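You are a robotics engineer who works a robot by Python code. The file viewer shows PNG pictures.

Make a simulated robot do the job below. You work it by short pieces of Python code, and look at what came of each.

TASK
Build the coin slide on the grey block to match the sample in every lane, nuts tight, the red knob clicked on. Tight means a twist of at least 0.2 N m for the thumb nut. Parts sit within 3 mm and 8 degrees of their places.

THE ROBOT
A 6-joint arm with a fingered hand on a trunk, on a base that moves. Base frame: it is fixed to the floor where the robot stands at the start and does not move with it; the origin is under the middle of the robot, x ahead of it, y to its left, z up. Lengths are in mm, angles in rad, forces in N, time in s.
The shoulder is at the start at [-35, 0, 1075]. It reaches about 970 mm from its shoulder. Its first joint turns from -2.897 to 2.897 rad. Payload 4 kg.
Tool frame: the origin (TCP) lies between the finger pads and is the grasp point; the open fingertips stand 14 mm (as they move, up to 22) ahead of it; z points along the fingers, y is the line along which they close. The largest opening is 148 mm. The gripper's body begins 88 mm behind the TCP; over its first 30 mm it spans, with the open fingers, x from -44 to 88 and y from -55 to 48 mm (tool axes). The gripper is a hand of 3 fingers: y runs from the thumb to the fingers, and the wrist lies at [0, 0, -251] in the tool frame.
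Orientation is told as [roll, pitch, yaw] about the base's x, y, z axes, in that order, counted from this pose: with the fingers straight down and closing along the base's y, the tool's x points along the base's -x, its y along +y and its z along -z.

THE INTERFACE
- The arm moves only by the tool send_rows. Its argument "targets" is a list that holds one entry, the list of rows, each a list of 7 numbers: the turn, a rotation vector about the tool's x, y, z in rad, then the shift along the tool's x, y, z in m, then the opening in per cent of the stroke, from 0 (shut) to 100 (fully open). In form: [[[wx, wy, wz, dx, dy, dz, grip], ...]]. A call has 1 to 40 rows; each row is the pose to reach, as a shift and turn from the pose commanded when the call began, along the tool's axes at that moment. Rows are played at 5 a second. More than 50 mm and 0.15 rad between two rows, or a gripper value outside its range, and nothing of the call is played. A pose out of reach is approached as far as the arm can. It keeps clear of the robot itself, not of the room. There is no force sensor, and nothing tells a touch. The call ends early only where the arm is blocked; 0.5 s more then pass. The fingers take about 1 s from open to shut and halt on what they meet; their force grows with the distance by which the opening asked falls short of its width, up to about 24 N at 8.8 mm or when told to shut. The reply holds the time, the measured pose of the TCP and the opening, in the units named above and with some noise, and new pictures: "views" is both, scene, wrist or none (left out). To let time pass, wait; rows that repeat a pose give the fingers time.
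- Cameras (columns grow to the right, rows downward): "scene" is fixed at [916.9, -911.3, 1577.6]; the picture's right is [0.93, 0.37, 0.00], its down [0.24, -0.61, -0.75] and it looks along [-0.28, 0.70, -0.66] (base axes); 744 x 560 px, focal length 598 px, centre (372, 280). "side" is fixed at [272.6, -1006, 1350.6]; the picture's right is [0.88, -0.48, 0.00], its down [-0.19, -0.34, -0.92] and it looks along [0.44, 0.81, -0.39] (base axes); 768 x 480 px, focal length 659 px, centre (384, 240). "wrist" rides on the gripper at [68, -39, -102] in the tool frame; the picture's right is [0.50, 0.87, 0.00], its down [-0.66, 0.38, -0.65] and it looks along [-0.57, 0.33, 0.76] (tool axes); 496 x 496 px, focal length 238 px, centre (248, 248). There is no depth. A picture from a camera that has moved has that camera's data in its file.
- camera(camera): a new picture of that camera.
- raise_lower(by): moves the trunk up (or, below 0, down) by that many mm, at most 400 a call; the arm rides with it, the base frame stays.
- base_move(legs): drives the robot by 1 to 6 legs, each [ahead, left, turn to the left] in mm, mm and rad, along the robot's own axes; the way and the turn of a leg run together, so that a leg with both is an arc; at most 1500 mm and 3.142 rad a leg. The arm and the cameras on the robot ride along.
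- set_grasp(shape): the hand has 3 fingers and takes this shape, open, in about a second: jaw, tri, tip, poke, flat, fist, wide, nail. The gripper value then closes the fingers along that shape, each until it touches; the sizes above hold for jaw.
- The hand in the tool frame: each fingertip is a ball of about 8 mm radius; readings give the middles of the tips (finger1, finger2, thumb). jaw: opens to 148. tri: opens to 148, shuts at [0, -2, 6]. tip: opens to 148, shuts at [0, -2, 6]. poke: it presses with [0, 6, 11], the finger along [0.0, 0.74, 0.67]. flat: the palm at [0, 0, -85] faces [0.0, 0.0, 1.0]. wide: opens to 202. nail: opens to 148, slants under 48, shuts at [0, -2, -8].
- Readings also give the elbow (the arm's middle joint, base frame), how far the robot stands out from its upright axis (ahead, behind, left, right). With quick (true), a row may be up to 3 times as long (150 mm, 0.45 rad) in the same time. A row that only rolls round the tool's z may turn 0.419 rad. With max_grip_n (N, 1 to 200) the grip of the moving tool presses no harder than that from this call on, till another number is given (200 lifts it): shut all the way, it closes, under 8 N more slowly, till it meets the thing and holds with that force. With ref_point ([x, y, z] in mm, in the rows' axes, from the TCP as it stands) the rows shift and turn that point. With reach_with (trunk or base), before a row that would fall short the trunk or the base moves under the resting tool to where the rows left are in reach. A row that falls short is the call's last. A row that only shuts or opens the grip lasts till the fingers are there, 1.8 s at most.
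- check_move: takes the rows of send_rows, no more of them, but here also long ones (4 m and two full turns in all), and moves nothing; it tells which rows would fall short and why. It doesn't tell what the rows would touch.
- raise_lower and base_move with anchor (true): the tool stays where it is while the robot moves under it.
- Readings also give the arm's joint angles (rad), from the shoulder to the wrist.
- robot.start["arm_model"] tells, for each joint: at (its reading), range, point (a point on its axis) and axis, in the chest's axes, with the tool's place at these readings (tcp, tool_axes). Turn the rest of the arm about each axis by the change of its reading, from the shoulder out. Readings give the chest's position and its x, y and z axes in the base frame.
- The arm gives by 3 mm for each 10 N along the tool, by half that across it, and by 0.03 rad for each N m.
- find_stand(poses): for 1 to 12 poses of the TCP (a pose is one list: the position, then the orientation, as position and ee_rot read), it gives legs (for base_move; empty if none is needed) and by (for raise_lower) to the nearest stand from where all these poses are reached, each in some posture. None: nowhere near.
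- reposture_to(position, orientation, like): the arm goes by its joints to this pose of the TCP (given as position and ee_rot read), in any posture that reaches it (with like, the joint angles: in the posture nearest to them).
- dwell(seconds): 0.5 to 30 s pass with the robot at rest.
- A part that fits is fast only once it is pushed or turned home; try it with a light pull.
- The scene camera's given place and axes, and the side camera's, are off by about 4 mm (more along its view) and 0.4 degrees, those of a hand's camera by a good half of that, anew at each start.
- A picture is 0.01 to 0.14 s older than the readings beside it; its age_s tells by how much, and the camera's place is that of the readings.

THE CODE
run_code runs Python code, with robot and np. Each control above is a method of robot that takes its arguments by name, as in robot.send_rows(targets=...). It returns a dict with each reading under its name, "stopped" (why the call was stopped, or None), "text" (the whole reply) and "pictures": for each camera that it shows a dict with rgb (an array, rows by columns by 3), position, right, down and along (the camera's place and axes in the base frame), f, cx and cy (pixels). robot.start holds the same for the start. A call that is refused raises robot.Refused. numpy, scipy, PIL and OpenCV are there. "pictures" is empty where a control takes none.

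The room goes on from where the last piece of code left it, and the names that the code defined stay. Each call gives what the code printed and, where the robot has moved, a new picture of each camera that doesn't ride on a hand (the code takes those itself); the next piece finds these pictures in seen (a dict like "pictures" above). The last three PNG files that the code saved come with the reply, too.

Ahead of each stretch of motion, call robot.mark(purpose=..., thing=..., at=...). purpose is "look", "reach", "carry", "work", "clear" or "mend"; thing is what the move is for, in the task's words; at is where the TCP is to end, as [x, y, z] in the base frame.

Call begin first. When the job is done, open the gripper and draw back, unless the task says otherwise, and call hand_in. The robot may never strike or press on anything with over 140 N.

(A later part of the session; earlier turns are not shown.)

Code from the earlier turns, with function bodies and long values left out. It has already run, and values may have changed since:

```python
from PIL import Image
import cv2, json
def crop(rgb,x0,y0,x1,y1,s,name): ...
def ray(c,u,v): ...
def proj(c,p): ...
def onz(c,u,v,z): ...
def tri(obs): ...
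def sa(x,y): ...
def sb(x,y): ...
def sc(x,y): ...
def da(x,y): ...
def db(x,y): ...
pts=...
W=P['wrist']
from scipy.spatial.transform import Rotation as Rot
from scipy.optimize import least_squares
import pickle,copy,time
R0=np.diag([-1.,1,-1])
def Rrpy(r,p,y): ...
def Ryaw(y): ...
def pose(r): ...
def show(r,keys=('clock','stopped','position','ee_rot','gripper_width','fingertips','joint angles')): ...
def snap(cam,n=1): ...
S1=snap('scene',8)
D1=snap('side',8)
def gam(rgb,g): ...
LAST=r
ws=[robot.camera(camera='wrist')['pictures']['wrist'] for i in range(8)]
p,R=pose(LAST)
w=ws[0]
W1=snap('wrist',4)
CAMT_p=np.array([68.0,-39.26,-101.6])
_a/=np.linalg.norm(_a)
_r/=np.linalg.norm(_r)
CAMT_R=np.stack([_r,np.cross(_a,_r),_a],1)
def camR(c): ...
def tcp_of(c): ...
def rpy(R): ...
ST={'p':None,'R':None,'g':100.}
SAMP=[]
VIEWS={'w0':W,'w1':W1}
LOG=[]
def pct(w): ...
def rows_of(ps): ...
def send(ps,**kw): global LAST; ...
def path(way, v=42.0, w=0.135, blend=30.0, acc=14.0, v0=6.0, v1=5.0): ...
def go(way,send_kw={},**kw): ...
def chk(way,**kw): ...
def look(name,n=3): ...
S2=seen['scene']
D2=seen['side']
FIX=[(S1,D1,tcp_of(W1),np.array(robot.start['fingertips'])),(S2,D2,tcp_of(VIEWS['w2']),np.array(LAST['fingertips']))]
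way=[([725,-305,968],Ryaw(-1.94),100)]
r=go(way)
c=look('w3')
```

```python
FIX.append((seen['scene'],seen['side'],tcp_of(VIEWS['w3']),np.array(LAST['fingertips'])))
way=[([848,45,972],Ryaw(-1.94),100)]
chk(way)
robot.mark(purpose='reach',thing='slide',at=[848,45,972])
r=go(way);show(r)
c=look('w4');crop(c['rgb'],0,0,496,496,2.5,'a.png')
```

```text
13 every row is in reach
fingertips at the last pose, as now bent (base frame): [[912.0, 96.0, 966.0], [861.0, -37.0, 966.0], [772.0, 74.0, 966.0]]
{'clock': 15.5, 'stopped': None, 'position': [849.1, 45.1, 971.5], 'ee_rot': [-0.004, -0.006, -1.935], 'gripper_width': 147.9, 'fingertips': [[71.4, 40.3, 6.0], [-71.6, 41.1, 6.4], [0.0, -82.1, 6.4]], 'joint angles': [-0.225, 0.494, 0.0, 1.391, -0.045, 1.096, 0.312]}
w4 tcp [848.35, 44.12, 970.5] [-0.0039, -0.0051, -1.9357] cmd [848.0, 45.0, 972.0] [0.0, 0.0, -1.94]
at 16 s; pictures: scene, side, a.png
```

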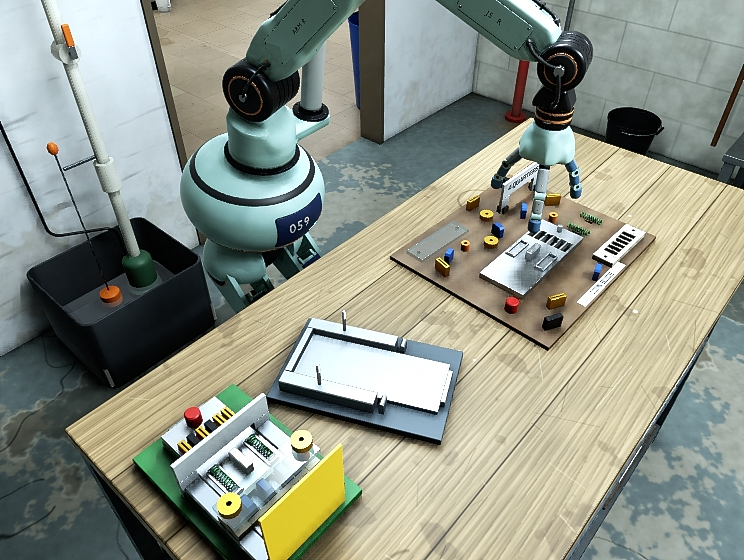

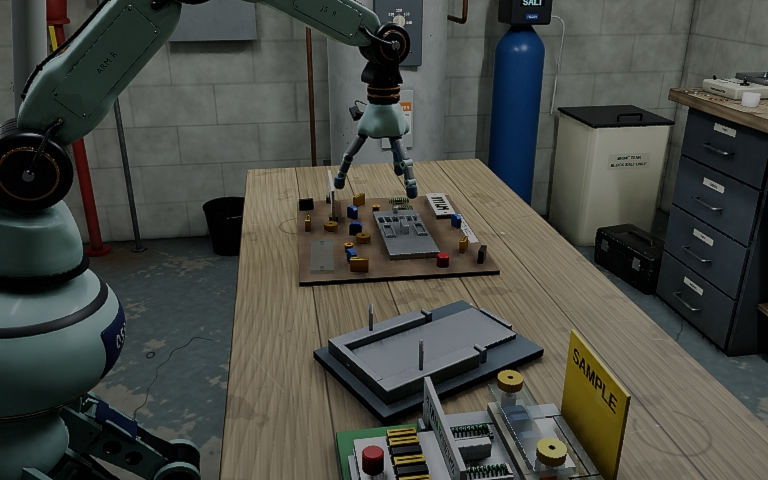

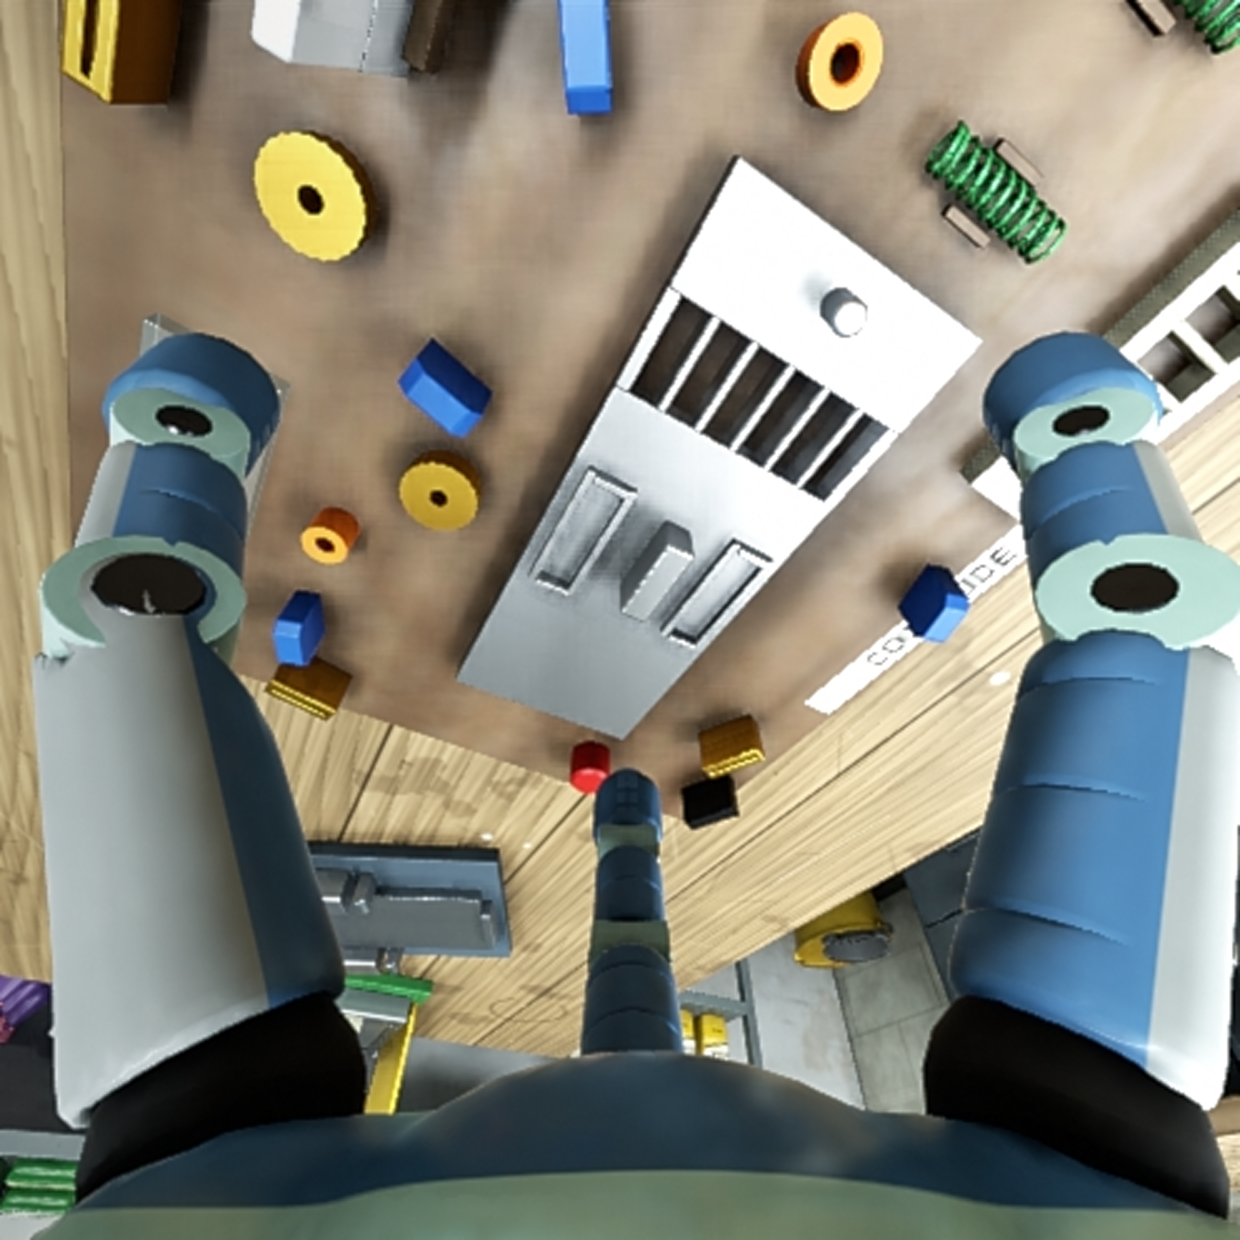

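```python
FIX.append((seen['scene'],seen['side'],tcp_of(VIEWS['w4']),np.array(LAST['fingertips'])))
print(np.round(np.mean([s[0] for s in SAMP],0),2),np.round(np.mean([s[1] for s in SAMP],0),4).tolist())
S1['kind']='scene';D1['kind']='side';VIEWS['S']=S1;VIEWS['D']=D1
CAL={'wrist':np.zeros(6),'scene':np.zeros(6),'side':np.zeros(6)}
def kind(c): return 'wrist' if c['rgb'].shape[0]==496 else ('scene' if c['rgb'].shape[0]==560 else 'side')
def cal(c,C=None):
    x=(C or CAL)[kind(c)];R=camR(c);R2=R@Rot.from_rotvec(x[3:6]/1000).as_matrix()
    d=dict(c);d['position']=np.array(c['position'])+R@x[:3];d['right'],d['down'],d['along']=R2.T
    return d
def wv(n,x,y): return (n,x/2.5,y/2.5)
OBS={}
for k,o in pts.items(): OBS[k]=[('S',)+o[0][1:],('D',)+o[1][1:]]
add={'blk c1':[wv('w1',304,463),wv('w2',253,33)],'blk c4':[wv('w1',584,495),wv('w2',941,108),wv('w3',72,311)],'blk c2':[wv('w1',360,735),wv('w2',411,725),wv('w3',786,715),wv('w4',511,955)],
'blk c3':[wv('w1',556,749),wv('w2',733,742),wv('w3',917,369)],'stud2 top':[wv('w2',351,450),wv('w3',357,772)],'stud1 top':[wv('w2',807,484),wv('w3',257,520)],
'slide c3':[wv('w4',738,156)],'slide c1':[wv('w4',458,679)],'slide c2':[wv('w4',624,738)],'nut2':[wv('w4',310,199)],'nut1':[wv('w4',438,497)],'sp1':[wv('w4',325,544)],'sp2':[wv('w4',846,63)],'post':[wv('w4',849,318)],'knob top':[wv('w4',590,778)],
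'board c2':[wv('w2',767,853)],'board c1':[wv('w1',842,626)]}
for k,o in add.items(): OBS[k]+=o
OBS['spotA']=[wv('w3',890,323),wv('w4',487,836),wv('w2',748,715),wv('w1',569,735)]
OBS['spotB']=[wv('w3',960,360),wv('w4',527,846)]
OBS['spotC']=[wv('w4',999,678),('S',)+sa(1277,857)[1:],('D',)+da(1308,438)[1:]]
keys=list(OBS)
def unpack(x): return {'wrist':x[:6],'scene':x[6:12],'side':x[12:18]}
def res_pts(C,X):
    cs={n:cal(VIEWS[n],C) for n in set(o[0] for k in keys for o in OBS[k])}
    return np.concatenate([proj(cs[n],X[i])-[u,v] for i,k in enumerate(keys) for n,u,v in OBS[k]])
def prior(x): return np.r_[x[:3]/2.5,x[3:6]/4,x[6:9]/5,x[9:12]/7,x[12:15]/5,x[15:18]/7]
X0=np.array([tri([(VIEWS[n],u,v) for n,u,v in OBS[k]])[0] for k in keys])
f=lambda x:np.r_[res_pts(unpack(x),x[18:].reshape(-1,3))/.4,prior(x)]
s=least_squares(f,np.r_[np.zeros(18),X0.ravel()],loss='soft_l1')
CAL=unpack(s.x);print(CAL);cov=np.linalg.inv(s.jac.T@s.jac);print(np.sqrt(np.diag(cov))[:18])
for k in keys:
    p,e=tri([(cal(VIEWS[n]),u,v) for n,u,v in OBS[k]]);print(k,p,[x.tolist() for x in e])
```

```text
[  68.  -40. -101.] [0.0002, -0.0003, 0.0005]
{'wrist': array([-1.8, -2.4, -0.3, -4.5, -1.1,  2.5]), 'scene': array([ 1.8,  0.6, -0.1, -3.2, -6.1,  2.8]), 'side': array([-1.7, -6.3, -1.1, -1. ,  0.9,  1.5])}
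[0.4 1.8 1.9 1.7 1.5 1.4 2.5 2.7 2.4 2.4 2.5 1.7 1.5 2.9 2.4 1.8 1.3 2.2]
board c1 [619.6 -87.7 869.5] [[-0.1, -0.2], [0.5, 0.0], [0.2, -0.2]]
board c2 [ 933.5 -211.2  870. ] [[0.1, -0.3], [-0.1, 0.2], [-0.2, 0.0]]
board c3 [1080.   159.8  868.3] [[-0.0, -0.2], [0.1, 0.1]]
knob top [ 860.1 -146.8  888.5] [[0.2, -0.1], [-0.3, 0.3], [0.1, 0.3]]
nut1 [786.7   9.8 885.3] [[-0.0, 0.5], [-0.2, -0.5], [-0.1, -0.2]]
nut2 [758.2  92.  885.3] [[0.0, -0.1], [-0.0, 0.1], [0.1, 0.1]]
sp1 [744.2 -16.7 885.8] [[0.1, 0.0], [0.1, 0.0], [-0.4, -0.1]]
sp2 [883.1 137.4 885.5] [[0.0, -0.2], [0.1, 0.1], [-0.1, 0.1]]
slide c1 [790.1 -88.  880.9] [[0.0, -0.3], [0.5, 0.2], [-0.6, -0.3]]
slide c2 [ 873.6 -118.2  881.8] [[-0.1, 0.1], [-0.0, -0.1], [0.1, -0.0]]
slide c3 [864.9 117.4 881.7] [[-0.2, 0.3], [-0.2, -0.2], [1.0, 0.2]]
post [901.4  89.1 895.5] [[0.0, 0.0], [0.1, -0.0], [-0.2, -0.1]]
stud1 top [ 629.5 -318.9  938.1] [[0.1, 0.2], [-0.3, -0.1], [-0.3, 0.1], [-0.1, 0.0]]
stud1 bot [ 629.7 -319.8  897. ] [[-0.0, -0.3], [0.2, 0.3]]
stud2 top [ 639.5 -430.6  937.4] [[0.2, -0.1], [0.2, 0.1], [0.3, -0.6], [-0.1, 0.3]]
stud2 bot [ 639.5 -430.8  896.3] [[-0.0, -0.1], [0.0, 0.1]]
blk c1 [ 569.  -464.7  874.3] [[-0.1, 0.2], [-0.3, -0.1], [-0.5, 0.1], [1.6, 0.7]]
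blk c2 [ 827.1 -443.2  874.7] [[-0.4, 0.5], [0.5, -0.2], [1.1, -0.5], [-0.2, 0.0], [0.0, 0.4], [0.0, 0.6]]
blk c3 [ 811.5 -273.9  874.5] [[0.2, -0.1], [-0.2, -0.3], [0.1, 0.1], [-0.6, -0.6], [0.0, 0.0]]
blk c4 [ 553.3 -297.1  874.2] [[-0.0, -0.1], [-0.3, 0.4], [0.0, 0.5], [-0.3, -0.2], [-0.1, -0.0]]
rail c [ 582.5 -447.9  896.2] [[0.0, 0.4], [-0.3, -0.4]]
Snut1 [ 675.9 -550.8  946. ] [[0.0, -0.1], [0.1, 0.1]]
Snut2 [ 638.8 -656.8  946.4] [[0.0, -0.2], [0.2, 0.2]]
Sknob [ 509.2 -550.7  915.3] [[-0.0, 0.1], [-0.1, -0.1]]
Ssign1 [ 739.2 -569.   996.3] [[-0.0, 0.1], [-0.1, -0.1]]
Ssign2 [ 700.6 -681.8  996.2] [[-0.0, 0.1], [-0.1, -0.1]]
Sface1 [ 597.7 -508.2  946.3] [[0.0, -0.1], [0.1, 0.1]]
Sface2 [ 550.4 -641.2  945.6] [[-0.0, 0.1], [-0.1, -0.2]]
Sbase [ 510.5 -462.8  875.1] [[0.0, -0.2], [0.2, 0.2]]
face top1 [778.7 124.1 940.1] [[0.1, 0.5], [-0.3, -0.4]]
face top2 [830.6 254.2 938.6] [[0.0, 0.1], [-0.1, -0.1]]
spotA [ 802.9 -264.8  862.5] [[0.6, 0.1], [0.1, 0.3], [0.4, -0.1], [-0.1, -0.3]]
spotB [ 830.2 -271.9  863.1] [[0.1, 0.1], [-0.0, -0.0]]
spotC [1057.8  -65.2  861.5] [[0.2, 0.0], [-0.1, -0.1], [0.1, 0.1]]
at 16 s; pictures: none, as the robot has not moved
```

```python
def gray(c): return cv2.cvtColor(c['rgb'],cv2.COLOR_RGB2GRAY).astype(np.float32)
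def ortho(c,x0,x1,y0,y1,z,res,img=None,ang=0.,org=(0,0),interp=cv2.INTER_CUBIC):
    # picture of the plane z: columns along local x, rows along local -y
    xs=np.arange(x0,x1,res)+res/2;ys=np.arange(y1,y0,-res)-res/2
    X,Y=np.meshgrid(xs,ys);ca,sn=np.cos(ang),np.sin(ang)
    Pw=np.stack([org[0]+ca*X-sn*Y,org[1]+sn*X+ca*Y,np.full_like(X,z)],-1)
    uv=proj(c,Pw).astype(np.float32)-.5
    uv[((Pw-c['position'])@c['along'])<=0]=-100
    return cv2.remap(c['rgb'] if img is None else img,uv[...,0],uv[...,1],interp,borderValue=0)
def sphere_outline(c,ctr,rad,n=48):
    d=ctr-c['position'];L=np.linalg.norm(d);d/=L;a=np.cross(d,[.3,.5,.8]);a/=np.linalg.norm(a);b=np.cross(d,a)
    t=np.linspace(0,2*np.pi,n);rr=rad*np.sqrt(1-(rad/L)**2)
    return ctr-d*rad**2/L+rr*(np.outer(np.cos(t),a)+np.outer(np.sin(t),b))
def overlay(c,lines,box=None,s=4,name='a.png',g=1.,col=(255,0,0),ret=False):
    H,Wd=c['rgb'].shape[:2]
    if box is None:
        uv=np.vstack([proj(c,np.array(l)) for l in lines]);box=[uv[:,0].min()-15,uv[:,1].min()-15,uv[:,0].max()+15,uv[:,1].max()+15]
    x0,y0,x1,y1=[int(v) for v in box];x0=max(x0,0);y0=max(y0,0);x1=min(x1,Wd);y1=min(y1,H)
    if s is None: s=min(1200/(x1-x0),1100/(y1-y0))
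    im=cv2.resize(gam(np.ascontiguousarray(c['rgb'][y0:y1,x0:x1]),g),None,fx=s,fy=s,interpolation=cv2.INTER_CUBIC)
    for l in lines:
        uv=(proj(c,np.array(l))-[x0,y0])*s-.5
        cv2.polylines(im,[np.round(uv*16).astype(np.int32)],False,col,1,cv2.LINE_AA,4)
    if ret: return im
    Image.fromarray(im).save(name);print(name,'box',x0,y0,x1,y1,'scale',round(s,3))
def tips_world(c,tips=None):
    p,R=tcp_of(c);return p+(c['tips'] if tips is None else tips)@R.T
c=VIEWS['w4'];cc=cal(c)
overlay(cc,[sphere_outline(cc,t,8) for t in tips_world(c)],box=(20,110,496,380),s=3,name='a.png')
ims=[]
for Sx,Dx,(p,R),tp in FIX:
    row=[]
    for cx in (Sx,Dx):
        cc=cal(cx);u,v=proj(cc,p)
        row.append(cv2.resize(overlay(cc,[sphere_outline(cc,t,8) for t in p+tp@R.T],box=(u-80,v-60,u+80,v+50),s=4,ret=True,g=.8),(640,440)))
    ims.append(np.hstack(row))
Image.fromarray(np.vstack(ims[:3])).save('b.png')
```

```text
a.png box 20 110 496 380 scale 3
at 16 s; pictures: a.png, b.png
```

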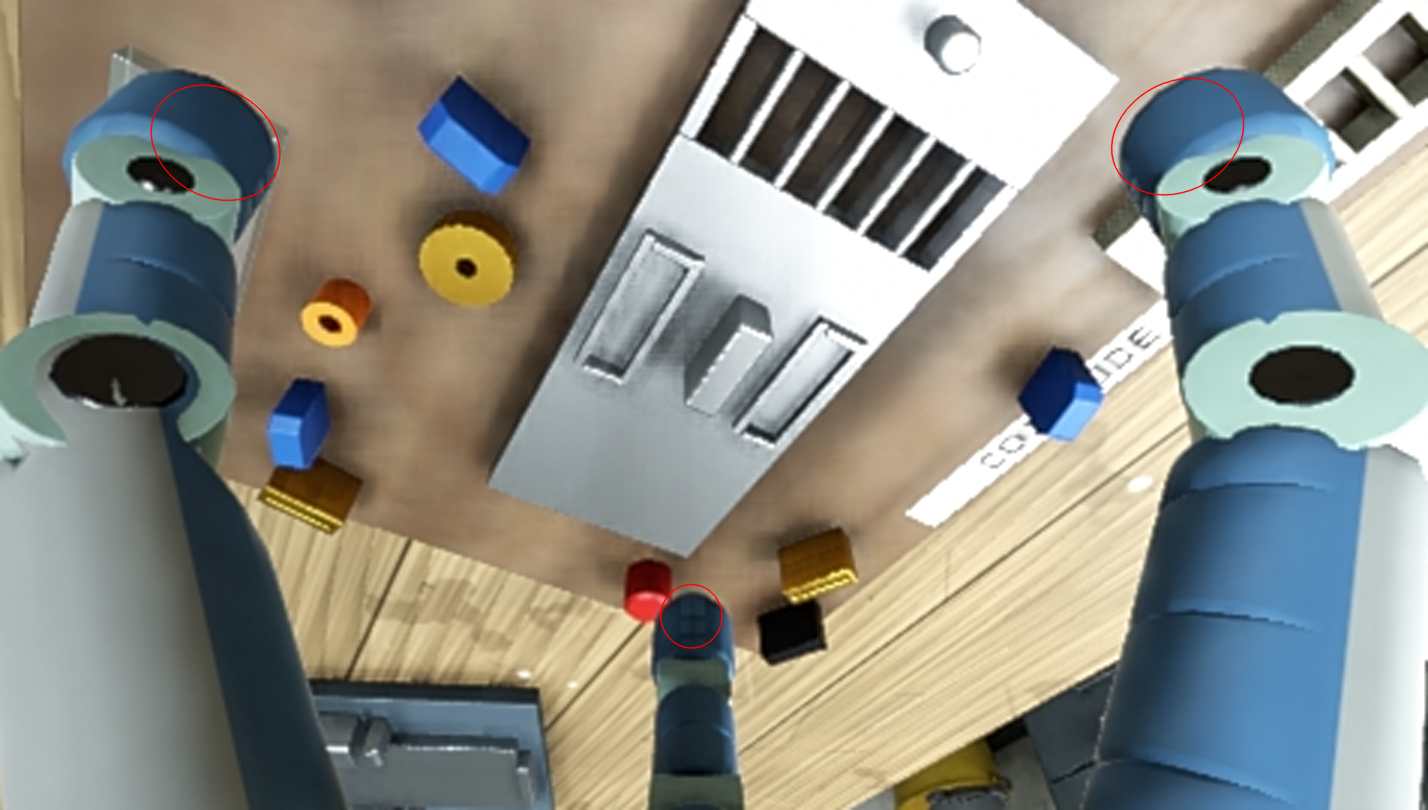

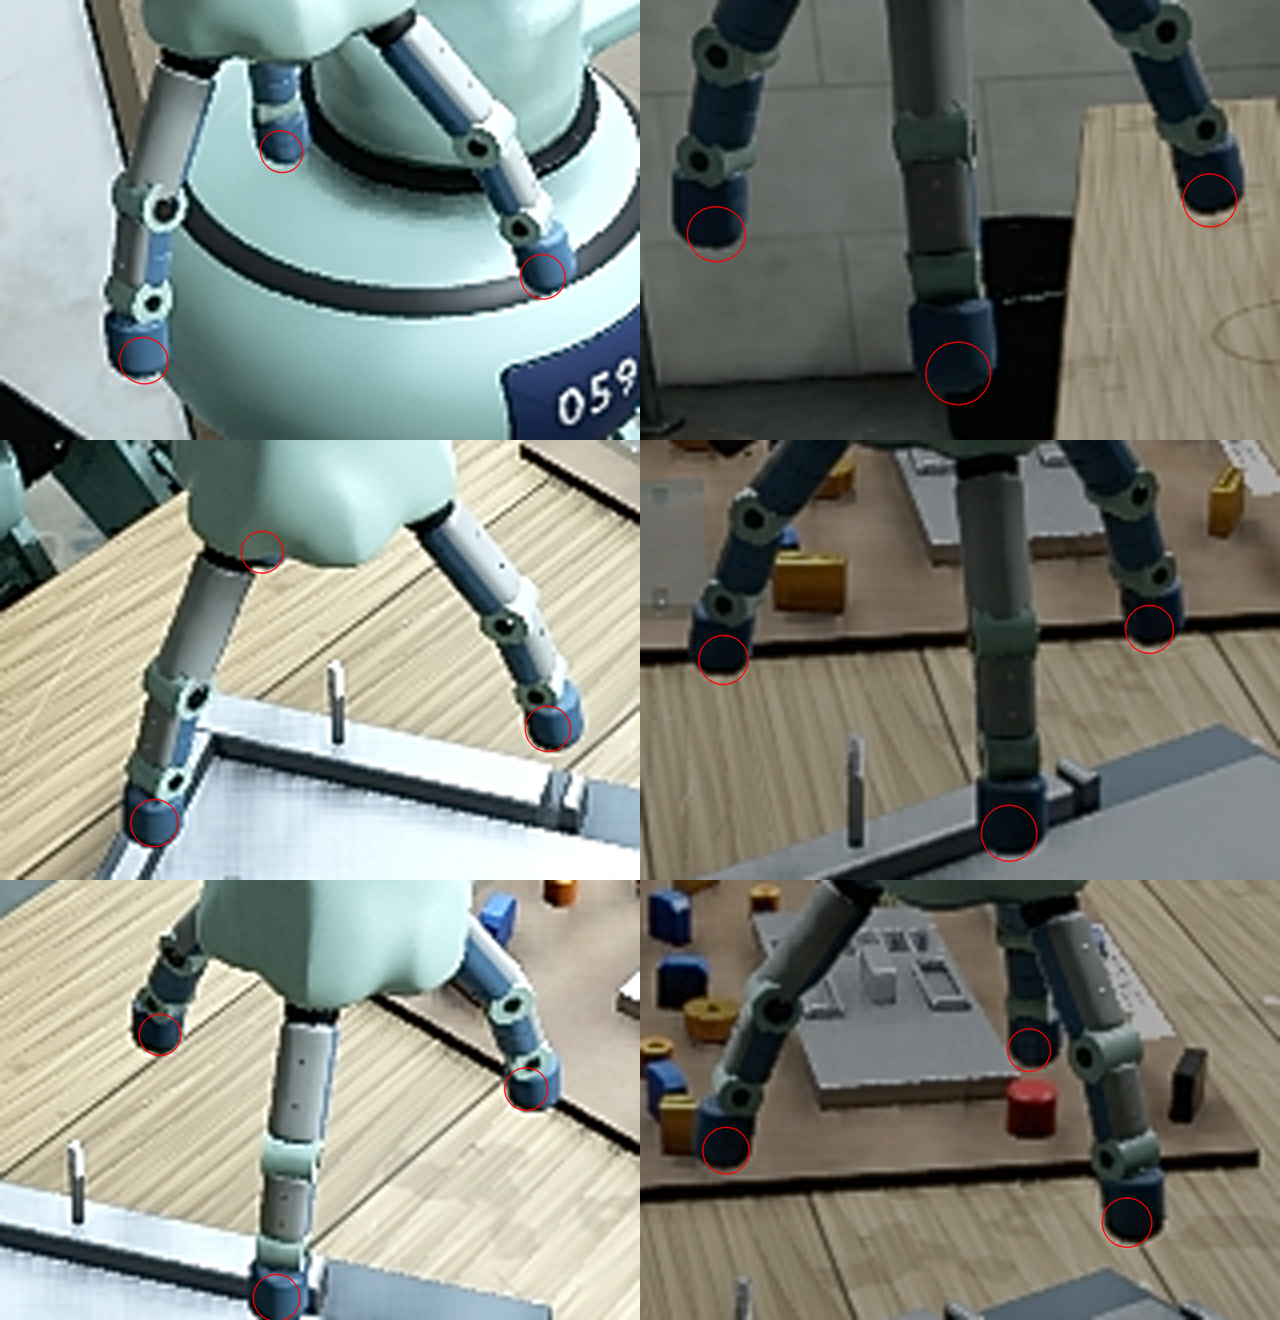

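```python
def boxmask(c,poly,z0,z1):
    Pw=np.array([[x,y,z] for x,y in poly for z in (z0,z1)],float)
    # densify and keep what is in front
    Pw=np.array([a+(b-a)*t for a in Pw for b in Pw for t in np.linspace(0,1,6)])
    Pw=Pw[((Pw-c['position'])@c['along'])>20]
    m=np.zeros(c['rgb'].shape[:2],np.uint8)
    if len(Pw)>2: cv2.fillConvexPoly(m,cv2.convexHull(np.clip(proj(c,Pw),-5000,5000).astype(np.int32)),1)
    return m
BOXES=[([(566,-468),(830,-446),(814,-271),(550,-294)],855,900),([(617,-89),(935,-214),(1083,161),(766,286)],855,895),([(505,-458),(760,-545),(700,-720),(440,-630)],855,1000)]
def tablemask(c):
    hsv=cv2.cvtColor(cv2.GaussianBlur(c['rgb'],(0,0),1.5),cv2.COLOR_RGB2HSV)
    m=((hsv[...,0]>12)&(hsv[...,0]<35)&(hsv[...,1]>20)&(hsv[...,1]<130)&(hsv[...,2]>55)).astype(np.uint8)
    m=cv2.morphologyEx(m,cv2.MORPH_CLOSE,np.ones((7,7),np.uint8))
    for b in BOXES: m[boxmask(c,*b)>0]=0
    return cv2.erode(m,np.ones((5,5),np.uint8),borderValue=0)
X0_,X1_,Y0_,Y1_,RES=400,1200,-620,420,.6
ZT=862.
def prep(n):
    c=cal(VIEWS[n]);g=np.log(gray(c)+20)
    o=ortho(c,X0_,X1_,Y0_,Y1_,ZT,RES,img=g);m=ortho(c,X0_,X1_,Y0_,Y1_,ZT,RES,img=tablemask(c).astype(np.float32),interp=cv2.INTER_LINEAR)>.99
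    xs=np.arange(X0_,X1_,RES)+RES/2;ys=np.arange(Y1_,Y0_,-RES)-RES/2;X,Y=np.meshgrid(xs,ys)
    u=X*.943-Y*.333-508;m&=(u>12)&(u<520)
    d=np.stack([X,Y,X*0+ZT],-1)-c['position'];dist=np.linalg.norm(d,axis=-1);dep=d@c['along']
    foot=dep**2/dist/c['f']*dist/np.abs(d[...,2]);m&=foot<3.2
    mf=m.astype(np.float32);lo=cv2.GaussianBlur(o*mf,(0,0),6/RES)/(cv2.GaussianBlur(mf,(0,0),6/RES)+1e-6)
    return cv2.GaussianBlur((o-lo)*mf,(0,0),1.1/RES),m,c,foot
def matches(A,B,h=24,step=24):
    a,ma,ca,fa=A;b,mb,cb,fb=B;m=cv2.erode((ma&mb).astype(np.uint8),np.ones((2*h+7,2*h+7),np.uint8),borderValue=0);out=[]
    for i in range(h+4,a.shape[0]-h-4,step):
        for j in range(h+4,a.shape[1]-h-4,step):
            if not m[i,j]:continue
            T=a[i-h:i+h+1,j-h:j+h+1];T=(T-T.mean())/(T.std()+1e-9);d=np.zeros(2);gy,gx=np.gradient(T)
            for it in range(12):
                I=cv2.getRectSubPix(b,(2*h+1,2*h+1),(j+d[0],i+d[1]));I=(I-I.mean())/(I.std()+1e-9)
                iy,ix=np.gradient(I);J=np.stack([(gx+ix).ravel(),(gy+iy).ravel()],1)/2;H=J.T@J
                d-=np.linalg.solve(H+np.eye(2)*np.trace(H)*1e-3,J.T@(I-T).ravel())
                if np.abs(d).max()>6:break
            ncc=(I*T).mean()
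            if ncc<.8 or np.abs(d).max()>6:continue
            w_,v_=np.linalg.eigh(H/len(J));sig=np.sqrt((1-ncc+.02)/w_/25+.02)*RES*np.array([1.5,1.])
            sig=np.sqrt(sig**2+(.05*max(fa[i,j],fb[i,j]))**2)
            Lw=(v_/sig).T*np.array([1,-1])
            pa=np.array([X0_+(j+.5)*RES,Y1_-(i+.5)*RES,ZT]);pb=pa+np.array([d[0],-d[1],0])*RES
            out.append((proj(ca,pa),proj(cb,pb),Lw))
    return out
def onz_v(c,uv,z):
    d=c['along']+np.outer((uv[:,0]-c['cx'])/c['f'],c['right'])+np.outer((uv[:,1]-c['cy'])/c['f'],c['down'])
    return c['position']+d*((z-c['position'][2])/d[:,2])[:,None]
def calibrate(names,iters=2):
    global CAL,ZT,MT
    for it in range(iters):
        PR={n:prep(n) for n in names};MT={}
        for i,a in enumerate(names):
            for b in names[i+1:]:
                m=matches(PR[a],PR[b])
                if len(m)>3: MT[a,b]=[np.array(x) for x in zip(*m)]
        X0=np.array([tri([(cal(VIEWS[n]),u,v) for n,u,v in OBS[k]])[0] for k in keys])
        def rt(C,z):
            cs={n:cal(VIEWS[n],C) for n in names}
            return {k:np.einsum('nij,nj->ni',L,(onz_v(cs[k[0]],ua,z)-onz_v(cs[k[1]],ub,z))[:,:2]) for k,(ua,ub,L) in MT.items()}
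        f=lambda x:np.concatenate([res_pts(unpack(x),x[19:].reshape(-1,3))/.5,prior(x)]+[v.ravel()/2 for v in rt(unpack(x),x[18]).values()])
        s=least_squares(f,np.r_[CAL['wrist'],CAL['scene'],CAL['side'],ZT,X0.ravel()],loss='soft_l1',x_scale='jac')
        CAL=unpack(s.x);ZT=s.x[18];print({k:np.round(v,2).tolist() for k,v in CAL.items()},ZT)
    print(np.round(np.sqrt(np.diag(np.linalg.inv(s.jac.T@s.jac)))[:19],2).tolist())
    for k,v in rt(CAL,ZT).items(): print(k,len(v),np.round(np.median(v,0),2).tolist(),np.round(np.median(abs(v),0),2).tolist())
t0=time.time();calibrate(['w1','w2','w3','w4','S','D']);print(time.time()-t0)
```

```text
{'wrist': [-1.71, -2.6, -0.36, -4.22, -1.46, 2.85], 'scene': [0.44, -1.4, -0.17, -4.52, -4.8, 0.69], 'side': [-2.25, -4.36, 1.69, 1.18, 1.17, 1.39]} 862.3251249026215
{'wrist': [-1.71, -2.62, -0.36, -4.22, -1.44, 2.86], 'scene': [0.44, -1.45, -0.18, -4.57, -4.8, 0.67], 'side': [-2.27, -4.33, 1.7, 1.2, 1.18, 1.36]} 862.3009059007102
[0.13, 1.62, 1.85, 0.36, 0.37, 0.3, 0.83, 1.94, 1.67, 0.7, 0.8, 0.45, 0.61, 2.39, 1.17, 0.82, 0.56, 0.97, 2.46]
('w1', 'w2') 14 [-0.06, -0.2] [0.54, 0.74]
('w1', 'w3') 18 [-0.83, 0.8] [1.11, 0.8]
('w1', 'S') 123 [0.1, -0.06] [0.48, 0.32]
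('w1', 'D') 101 [0.16, -0.03] [0.25, 0.12]
('w2', 'w3') 12 [-0.17, -1.21] [0.25, 1.21]
('w2', 'w4') 5 [-0.05, -0.14] [0.23, 0.15]
('w2', 'S') 26 [0.0, -0.43] [0.41, 0.83]
('w3', 'w4') 4 [0.35, -0.06] [0.64, 0.06]
('w3', 'S') 35 [-0.25, 0.04] [0.31, 0.22]
('S', 'D') 53 [-0.17, 0.06] [0.51, 0.17]
24.988046884536743
at 16 s; pictures: none, as the robot has not moved
```

```python
def oview(n,z,org,ang,box,res=.2,name=None,g=1.,grid=10,lines=()):
    c=cal(VIEWS[n] if isinstance(n,str) else n);x0,x1,y0,y1=box
    im=gam(ortho(c,x0,x1,y0,y1,z,res,ang=ang,org=org),g).copy()
    for x in np.arange(np.ceil(x0/grid)*grid,x1,grid):
        for y in np.arange(np.ceil(y0/grid)*grid,y1,grid):
            cv2.drawMarker(im,(int((x-x0)/res),int((y1-y)/res)),(255,0,255) if (x==0 or y==0) else (255,0,0),cv2.MARKER_CROSS,5,1)
        cv2.putText(im,'%d'%x,(int((x-x0)/res)-10,12),0,.38,(255,0,0),1,cv2.LINE_AA)
    for y in np.arange(np.ceil(y0/grid)*grid,y1,grid): cv2.putText(im,'%d'%y,(2,int((y1-y)/res)+4),0,.38,(255,0,0),1,cv2.LINE_AA)
    for l in lines:
        l=np.array(l,float);cv2.polylines(im,[np.round((np.stack([(l[:,0]-x0)/res,(y1-l[:,1])/res],1)-.5)*16).astype(np.int32)],False,(0,255,255),1,cv2.LINE_AA,4)
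    if name: Image.fromarray(im).save(name)
    return im
for k in keys:
    p,e=tri([(cal(VIEWS[n]),u,v) for n,u,v in OBS[k]]);print(k,p)
BO=np.array([634.5,-374.8]);BA=.087
oview('w2',896.3,BO,BA,(-70,190,-80,80),.2,'a.png')
oview('w3',896.3,BO,BA,(-70,190,-80,80),.2,'b.png');
oview('w4',881.5,(870,0),1.222,(-120,125,-70,50),.18,'c.png',g=1.5);
```

```text
board c1 [619.5 -87.8 870. ]
board c2 [ 933.3 -210.7  870.4]
board c3 [1080.   160.7  869.5]
knob top [ 860.  -145.8  888.9]
nut1 [786.7  10.5 885.8]
nut2 [758.3  92.4 886. ]
sp1 [744.2 -16.  886.3]
sp2 [882.8 137.5 886.6]
slide c1 [790.1 -87.2 881.4]
slide c2 [ 873.5 -117.2  882.3]
slide c3 [864.8 117.6 882.7]
post [901.1  89.5 896.5]
stud1 top [ 629.3 -318.6  938.2]
stud1 bot [ 629.6 -319.4  897.4]
stud2 top [ 639.2 -430.2  937.5]
stud2 bot [ 639.3 -430.1  896.6]
blk c1 [ 568.7 -464.5  874.7]
blk c2 [ 826.7 -442.7  874.8]
blk c3 [ 811.2 -273.7  874.8]
blk c4 [ 553.2 -296.9  874.3]
rail c [ 582.4 -447.4  896.5]
Snut1 [ 675.5 -549.9  945.9]
Snut2 [ 638.2 -655.9  946.2]
Sknob [ 509.1 -550.3  915.6]
Ssign1 [ 738.6 -568.   995.9]
Ssign2 [ 699.8 -680.7  995.8]
Sface1 [ 597.4 -507.6  946.4]
Sface2 [ 550.1 -640.6  945.6]
Sbase [ 510.6 -462.5  875.5]
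face top1 [778.5 123.9 941.1]
face top2 [830.3 253.6 939.9]
spotA [ 802.8 -264.8  862.2]
spotB [ 830.2 -271.6  862.9]
spotC [1057.5  -64.3  862.3]
at 16 s; pictures: a.png, b.png, c.png
```

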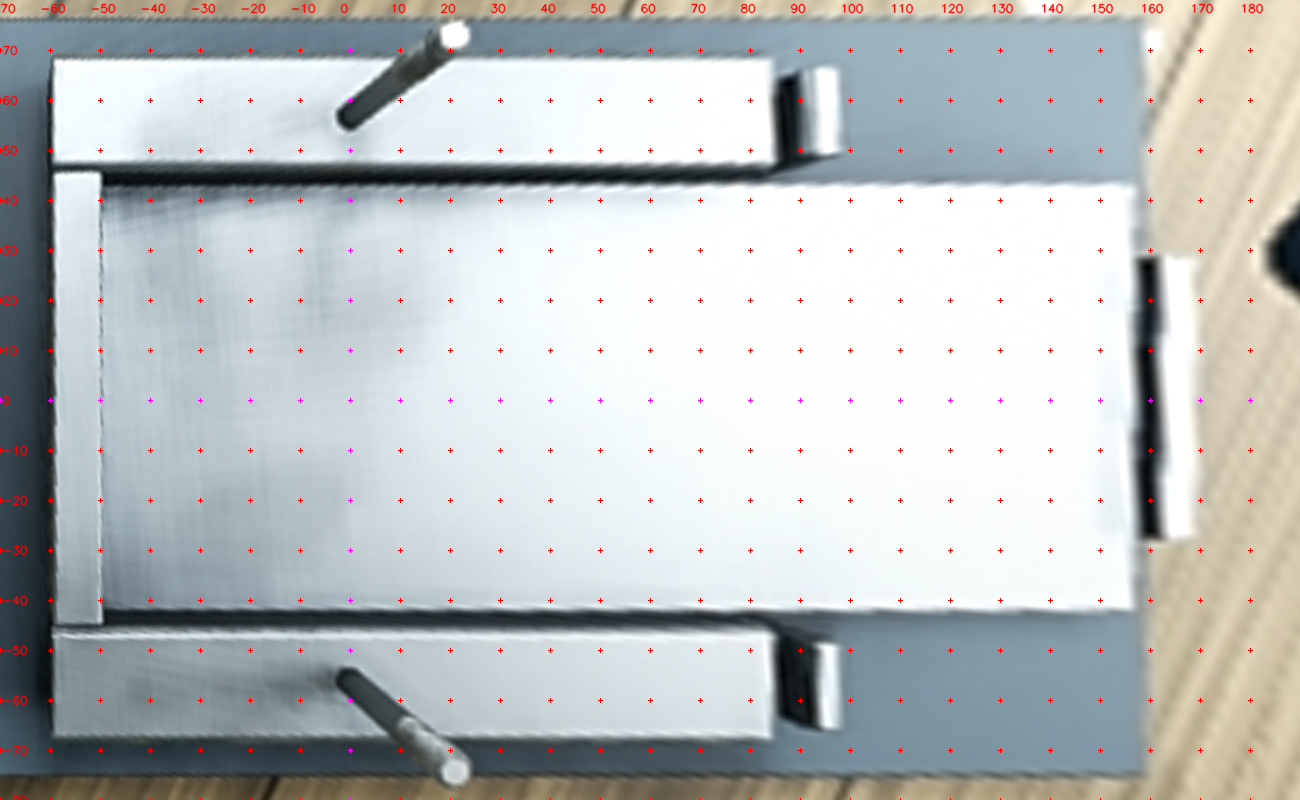

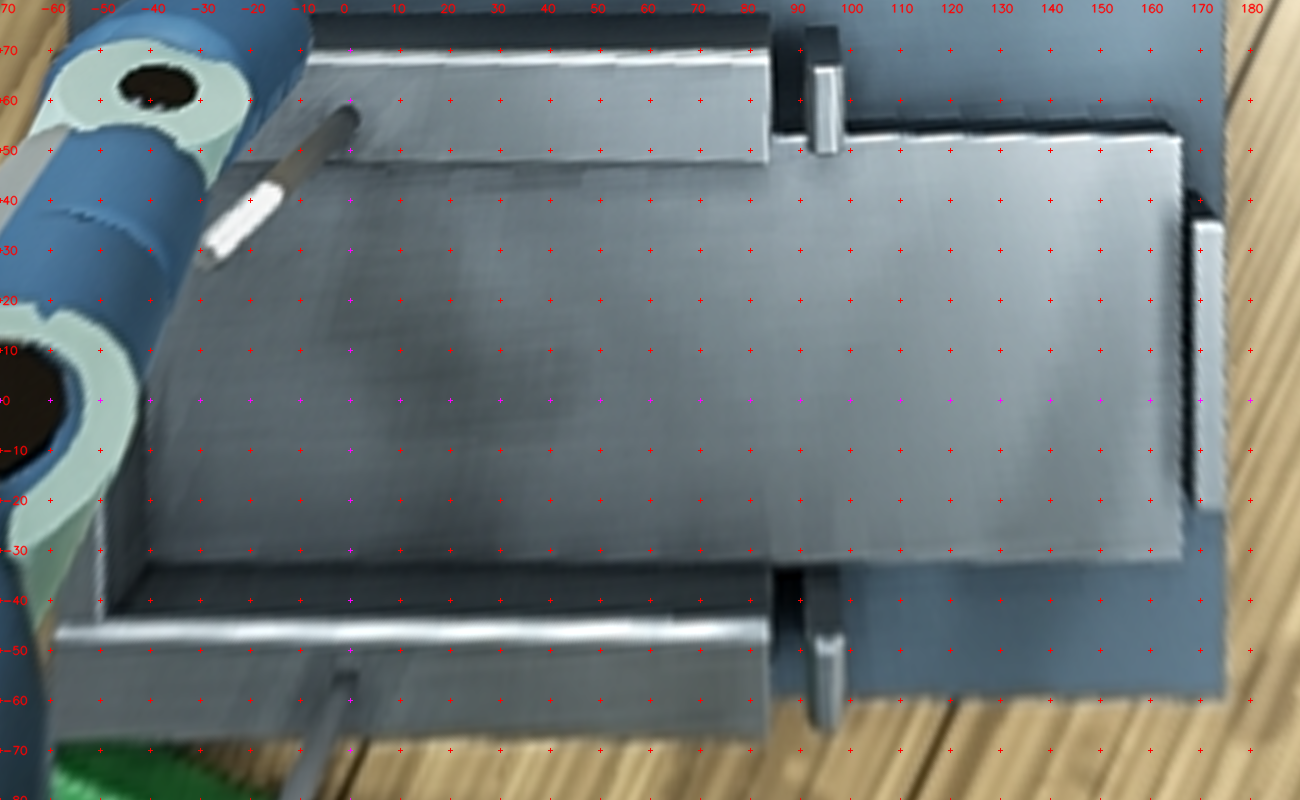

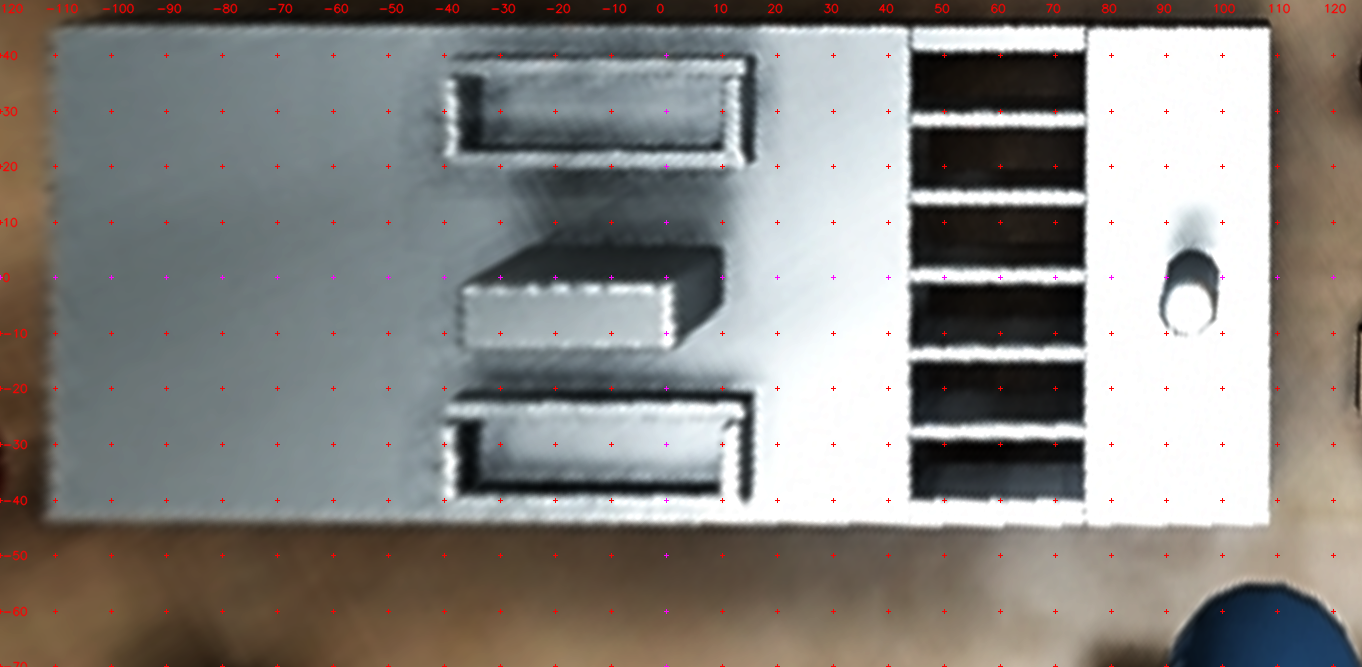

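```python
def R2(a): return np.array([[np.cos(a),-np.sin(a)],[np.sin(a),np.cos(a)]])
def loc(org,ang,x,y,z): return np.r_[np.array(org)[:2]+R2(ang)@[x,y],z]
SO=loc((870,0),1.222,-1.5,.3,0)[:2];SA=1.221
yaw=SA-np.pi
hp=loc(SO,SA,-5.8,-4.3,922)
r=go([(hp+[0,0,22],Ryaw(yaw),pct(40)),(hp,Ryaw(yaw),pct(26))],v=20);show(r)
c=look('w5');cc=cal(c)
overlay(cc,[sphere_outline(cc,t,8) for t in tips_world(c)],box=(0,0,496,496),s=2.5,name='a.png')
overlay(cc,[sphere_outline(cc,t,8) for t in tips_world(c)],box=(160,170,340,330),s=7,name='b.png',g=.7)
```

```text
{'clock': 17.4, 'stopped': None, 'position': [871.0, -8.7, 921.4], 'ee_rot': [0.0, 0.004, -1.919], 'gripper_width': 47.4, 'fingertips': [[22.8, 14.1, 5.9], [-23.0, 14.5, 6.0], [0.5, -37.2, 6.3]], 'joint angles': [-0.129, 0.621, 0.0, 1.306, -0.023, 1.049, 0.19]}
w5 tcp [869.94, -8.67, 921.73] [0.0001, 0.0025, -1.9184] cmd [871.26, -8.23, 922.0] [0.0, 0.0, -1.9206]
a.png box 0 0 496 496 scale 2.5
b.png box 160 170 340 330 scale 7
at 18 s; pictures: scene, side, a.png, b.png
```

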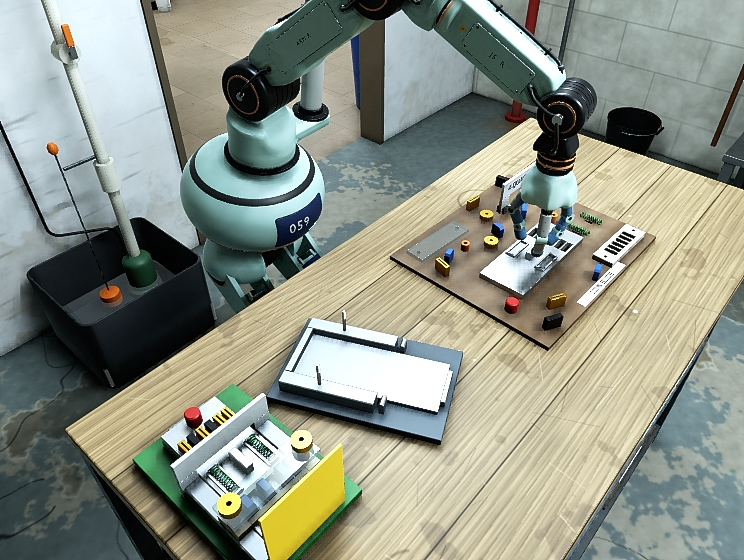

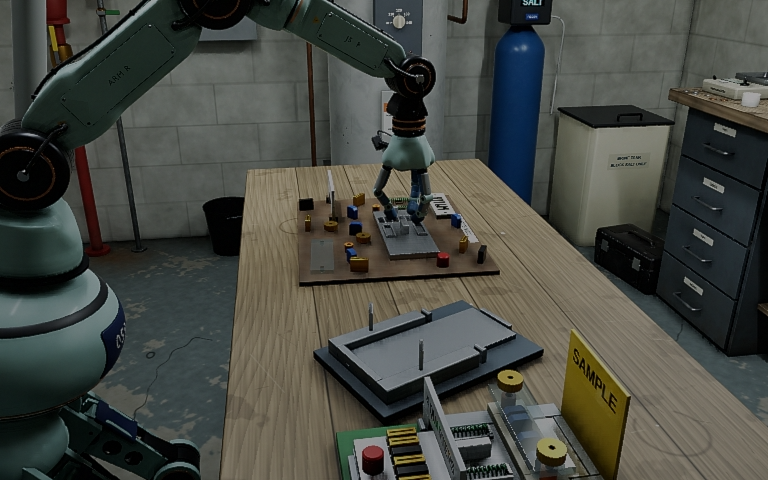

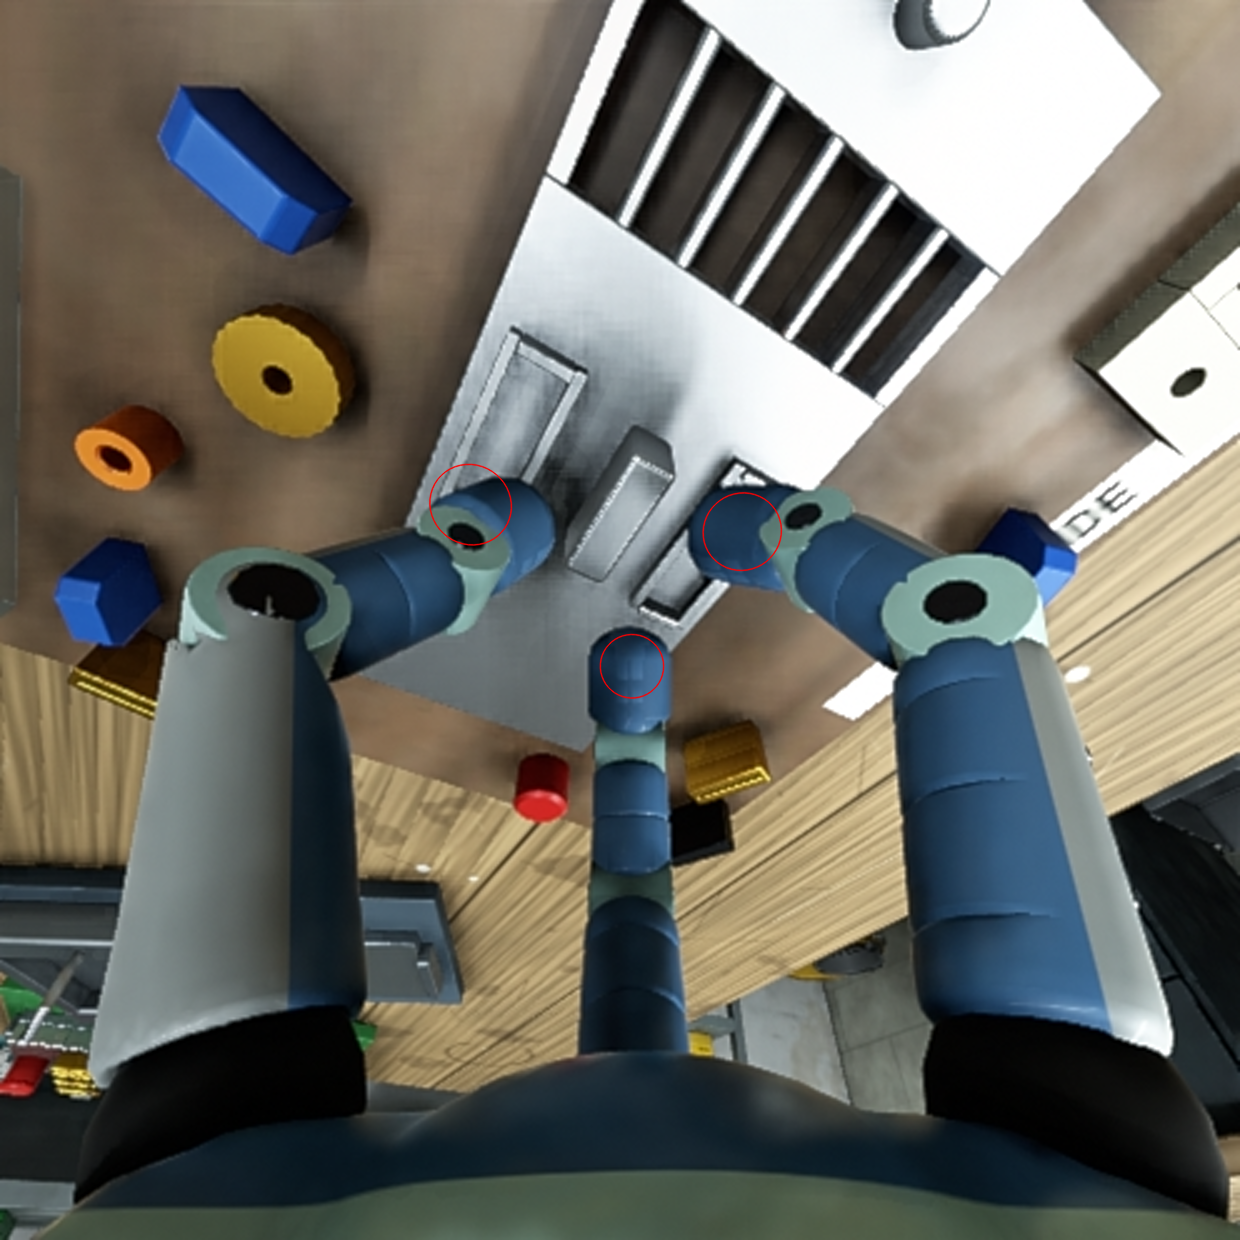

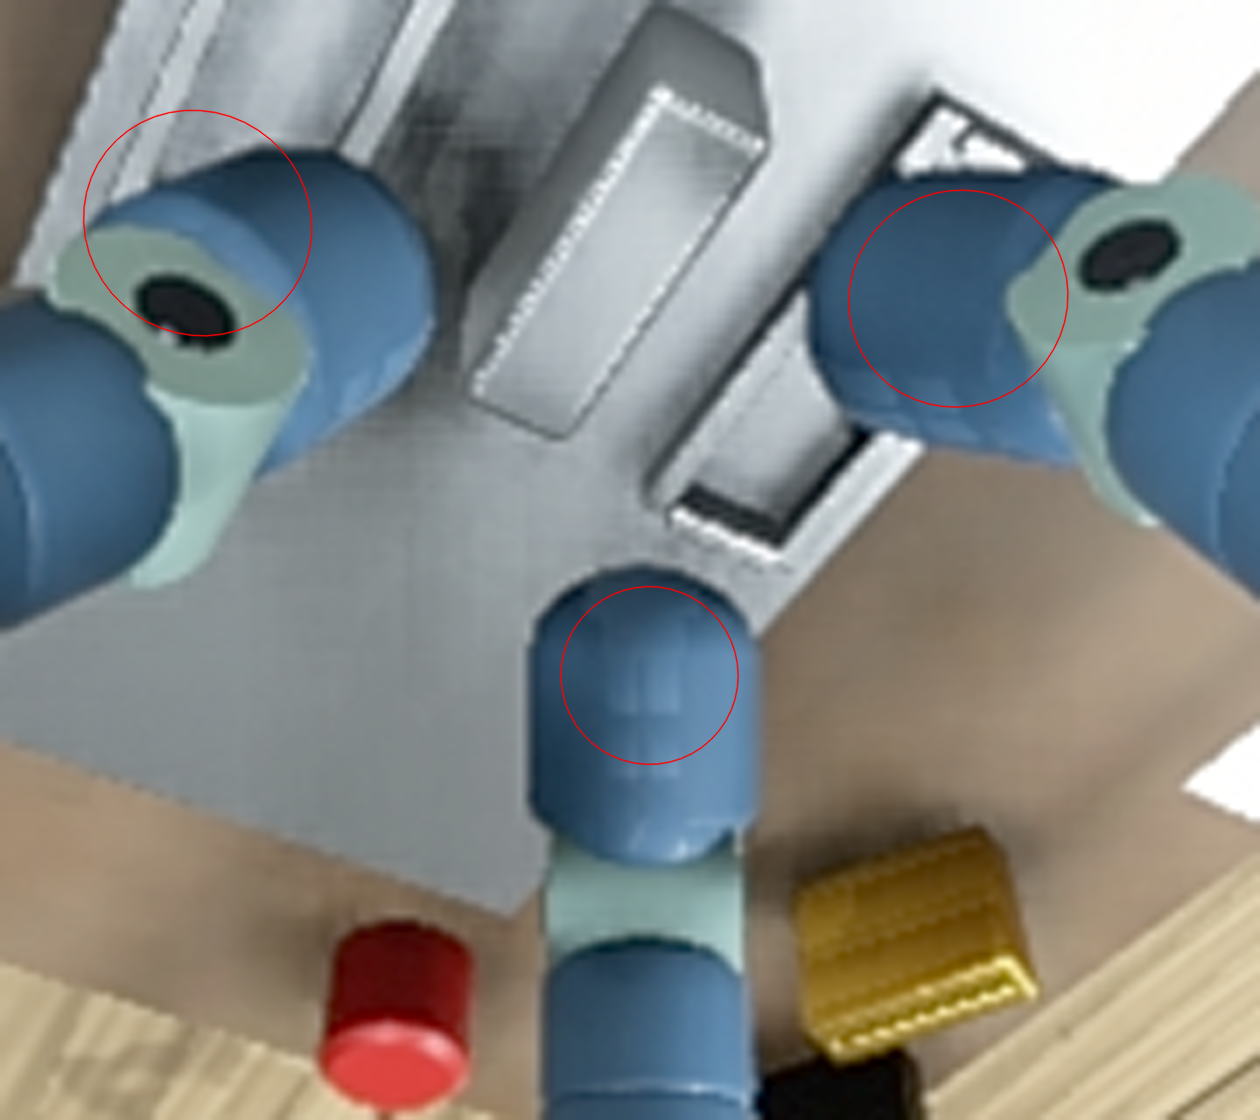

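```python
def rd(t=.5):
    global LAST
    LAST=robot.dwell(seconds=t);return LAST
show(rd())
c=look('w5');cc=cal(c)
overlay(cc,[sphere_outline(cc,t,8) for t in tips_world(c)],box=(160,170,340,330),s=7,name='a.png',g=.7)
Dn=snap('side',4);Sn=snap('scene',4)
ims=[]
for cx in (Sn,Dn):
    cc=cal(cx);u,v=proj(cc,tcp_of(c)[0])
    ims.append(overlay(cc,[sphere_outline(cc,t,8) for t in tips_world(c)],box=(int(u)-35,int(v)-55,int(u)+35,int(v)+30),s=10,ret=True,g=.7))
Image.fromarray(np.hstack(ims)).save('b.png')
oview('w5',882,SO,SA,(-70,115,-55,55),.14,'c.png',g=1.3);
```

```text
{'clock': 18.2, 'stopped': None, 'position': [871.2, -8.7, 921.5], 'ee_rot': [0.0, 0.004, -1.919], 'gripper_width': 23.6, 'fingertips': [[6.5, 4.3, 1.1], [-7.1, 3.8, 1.4], [0.1, -14.3, 2.4]], 'joint angles': [-0.129, 0.621, 0.0, 1.304, -0.023, 1.049, 0.19]}
w5 tcp [869.97, -8.58, 921.95] [0.0004, 0.0025, -1.9185] cmd [871.26, -8.23, 922.0] [0.0, 0.0, -1.9206]
a.png box 160 170 340 330 scale 7
at 18 s; pictures: scene, side, a.png, b.png, c.png
```

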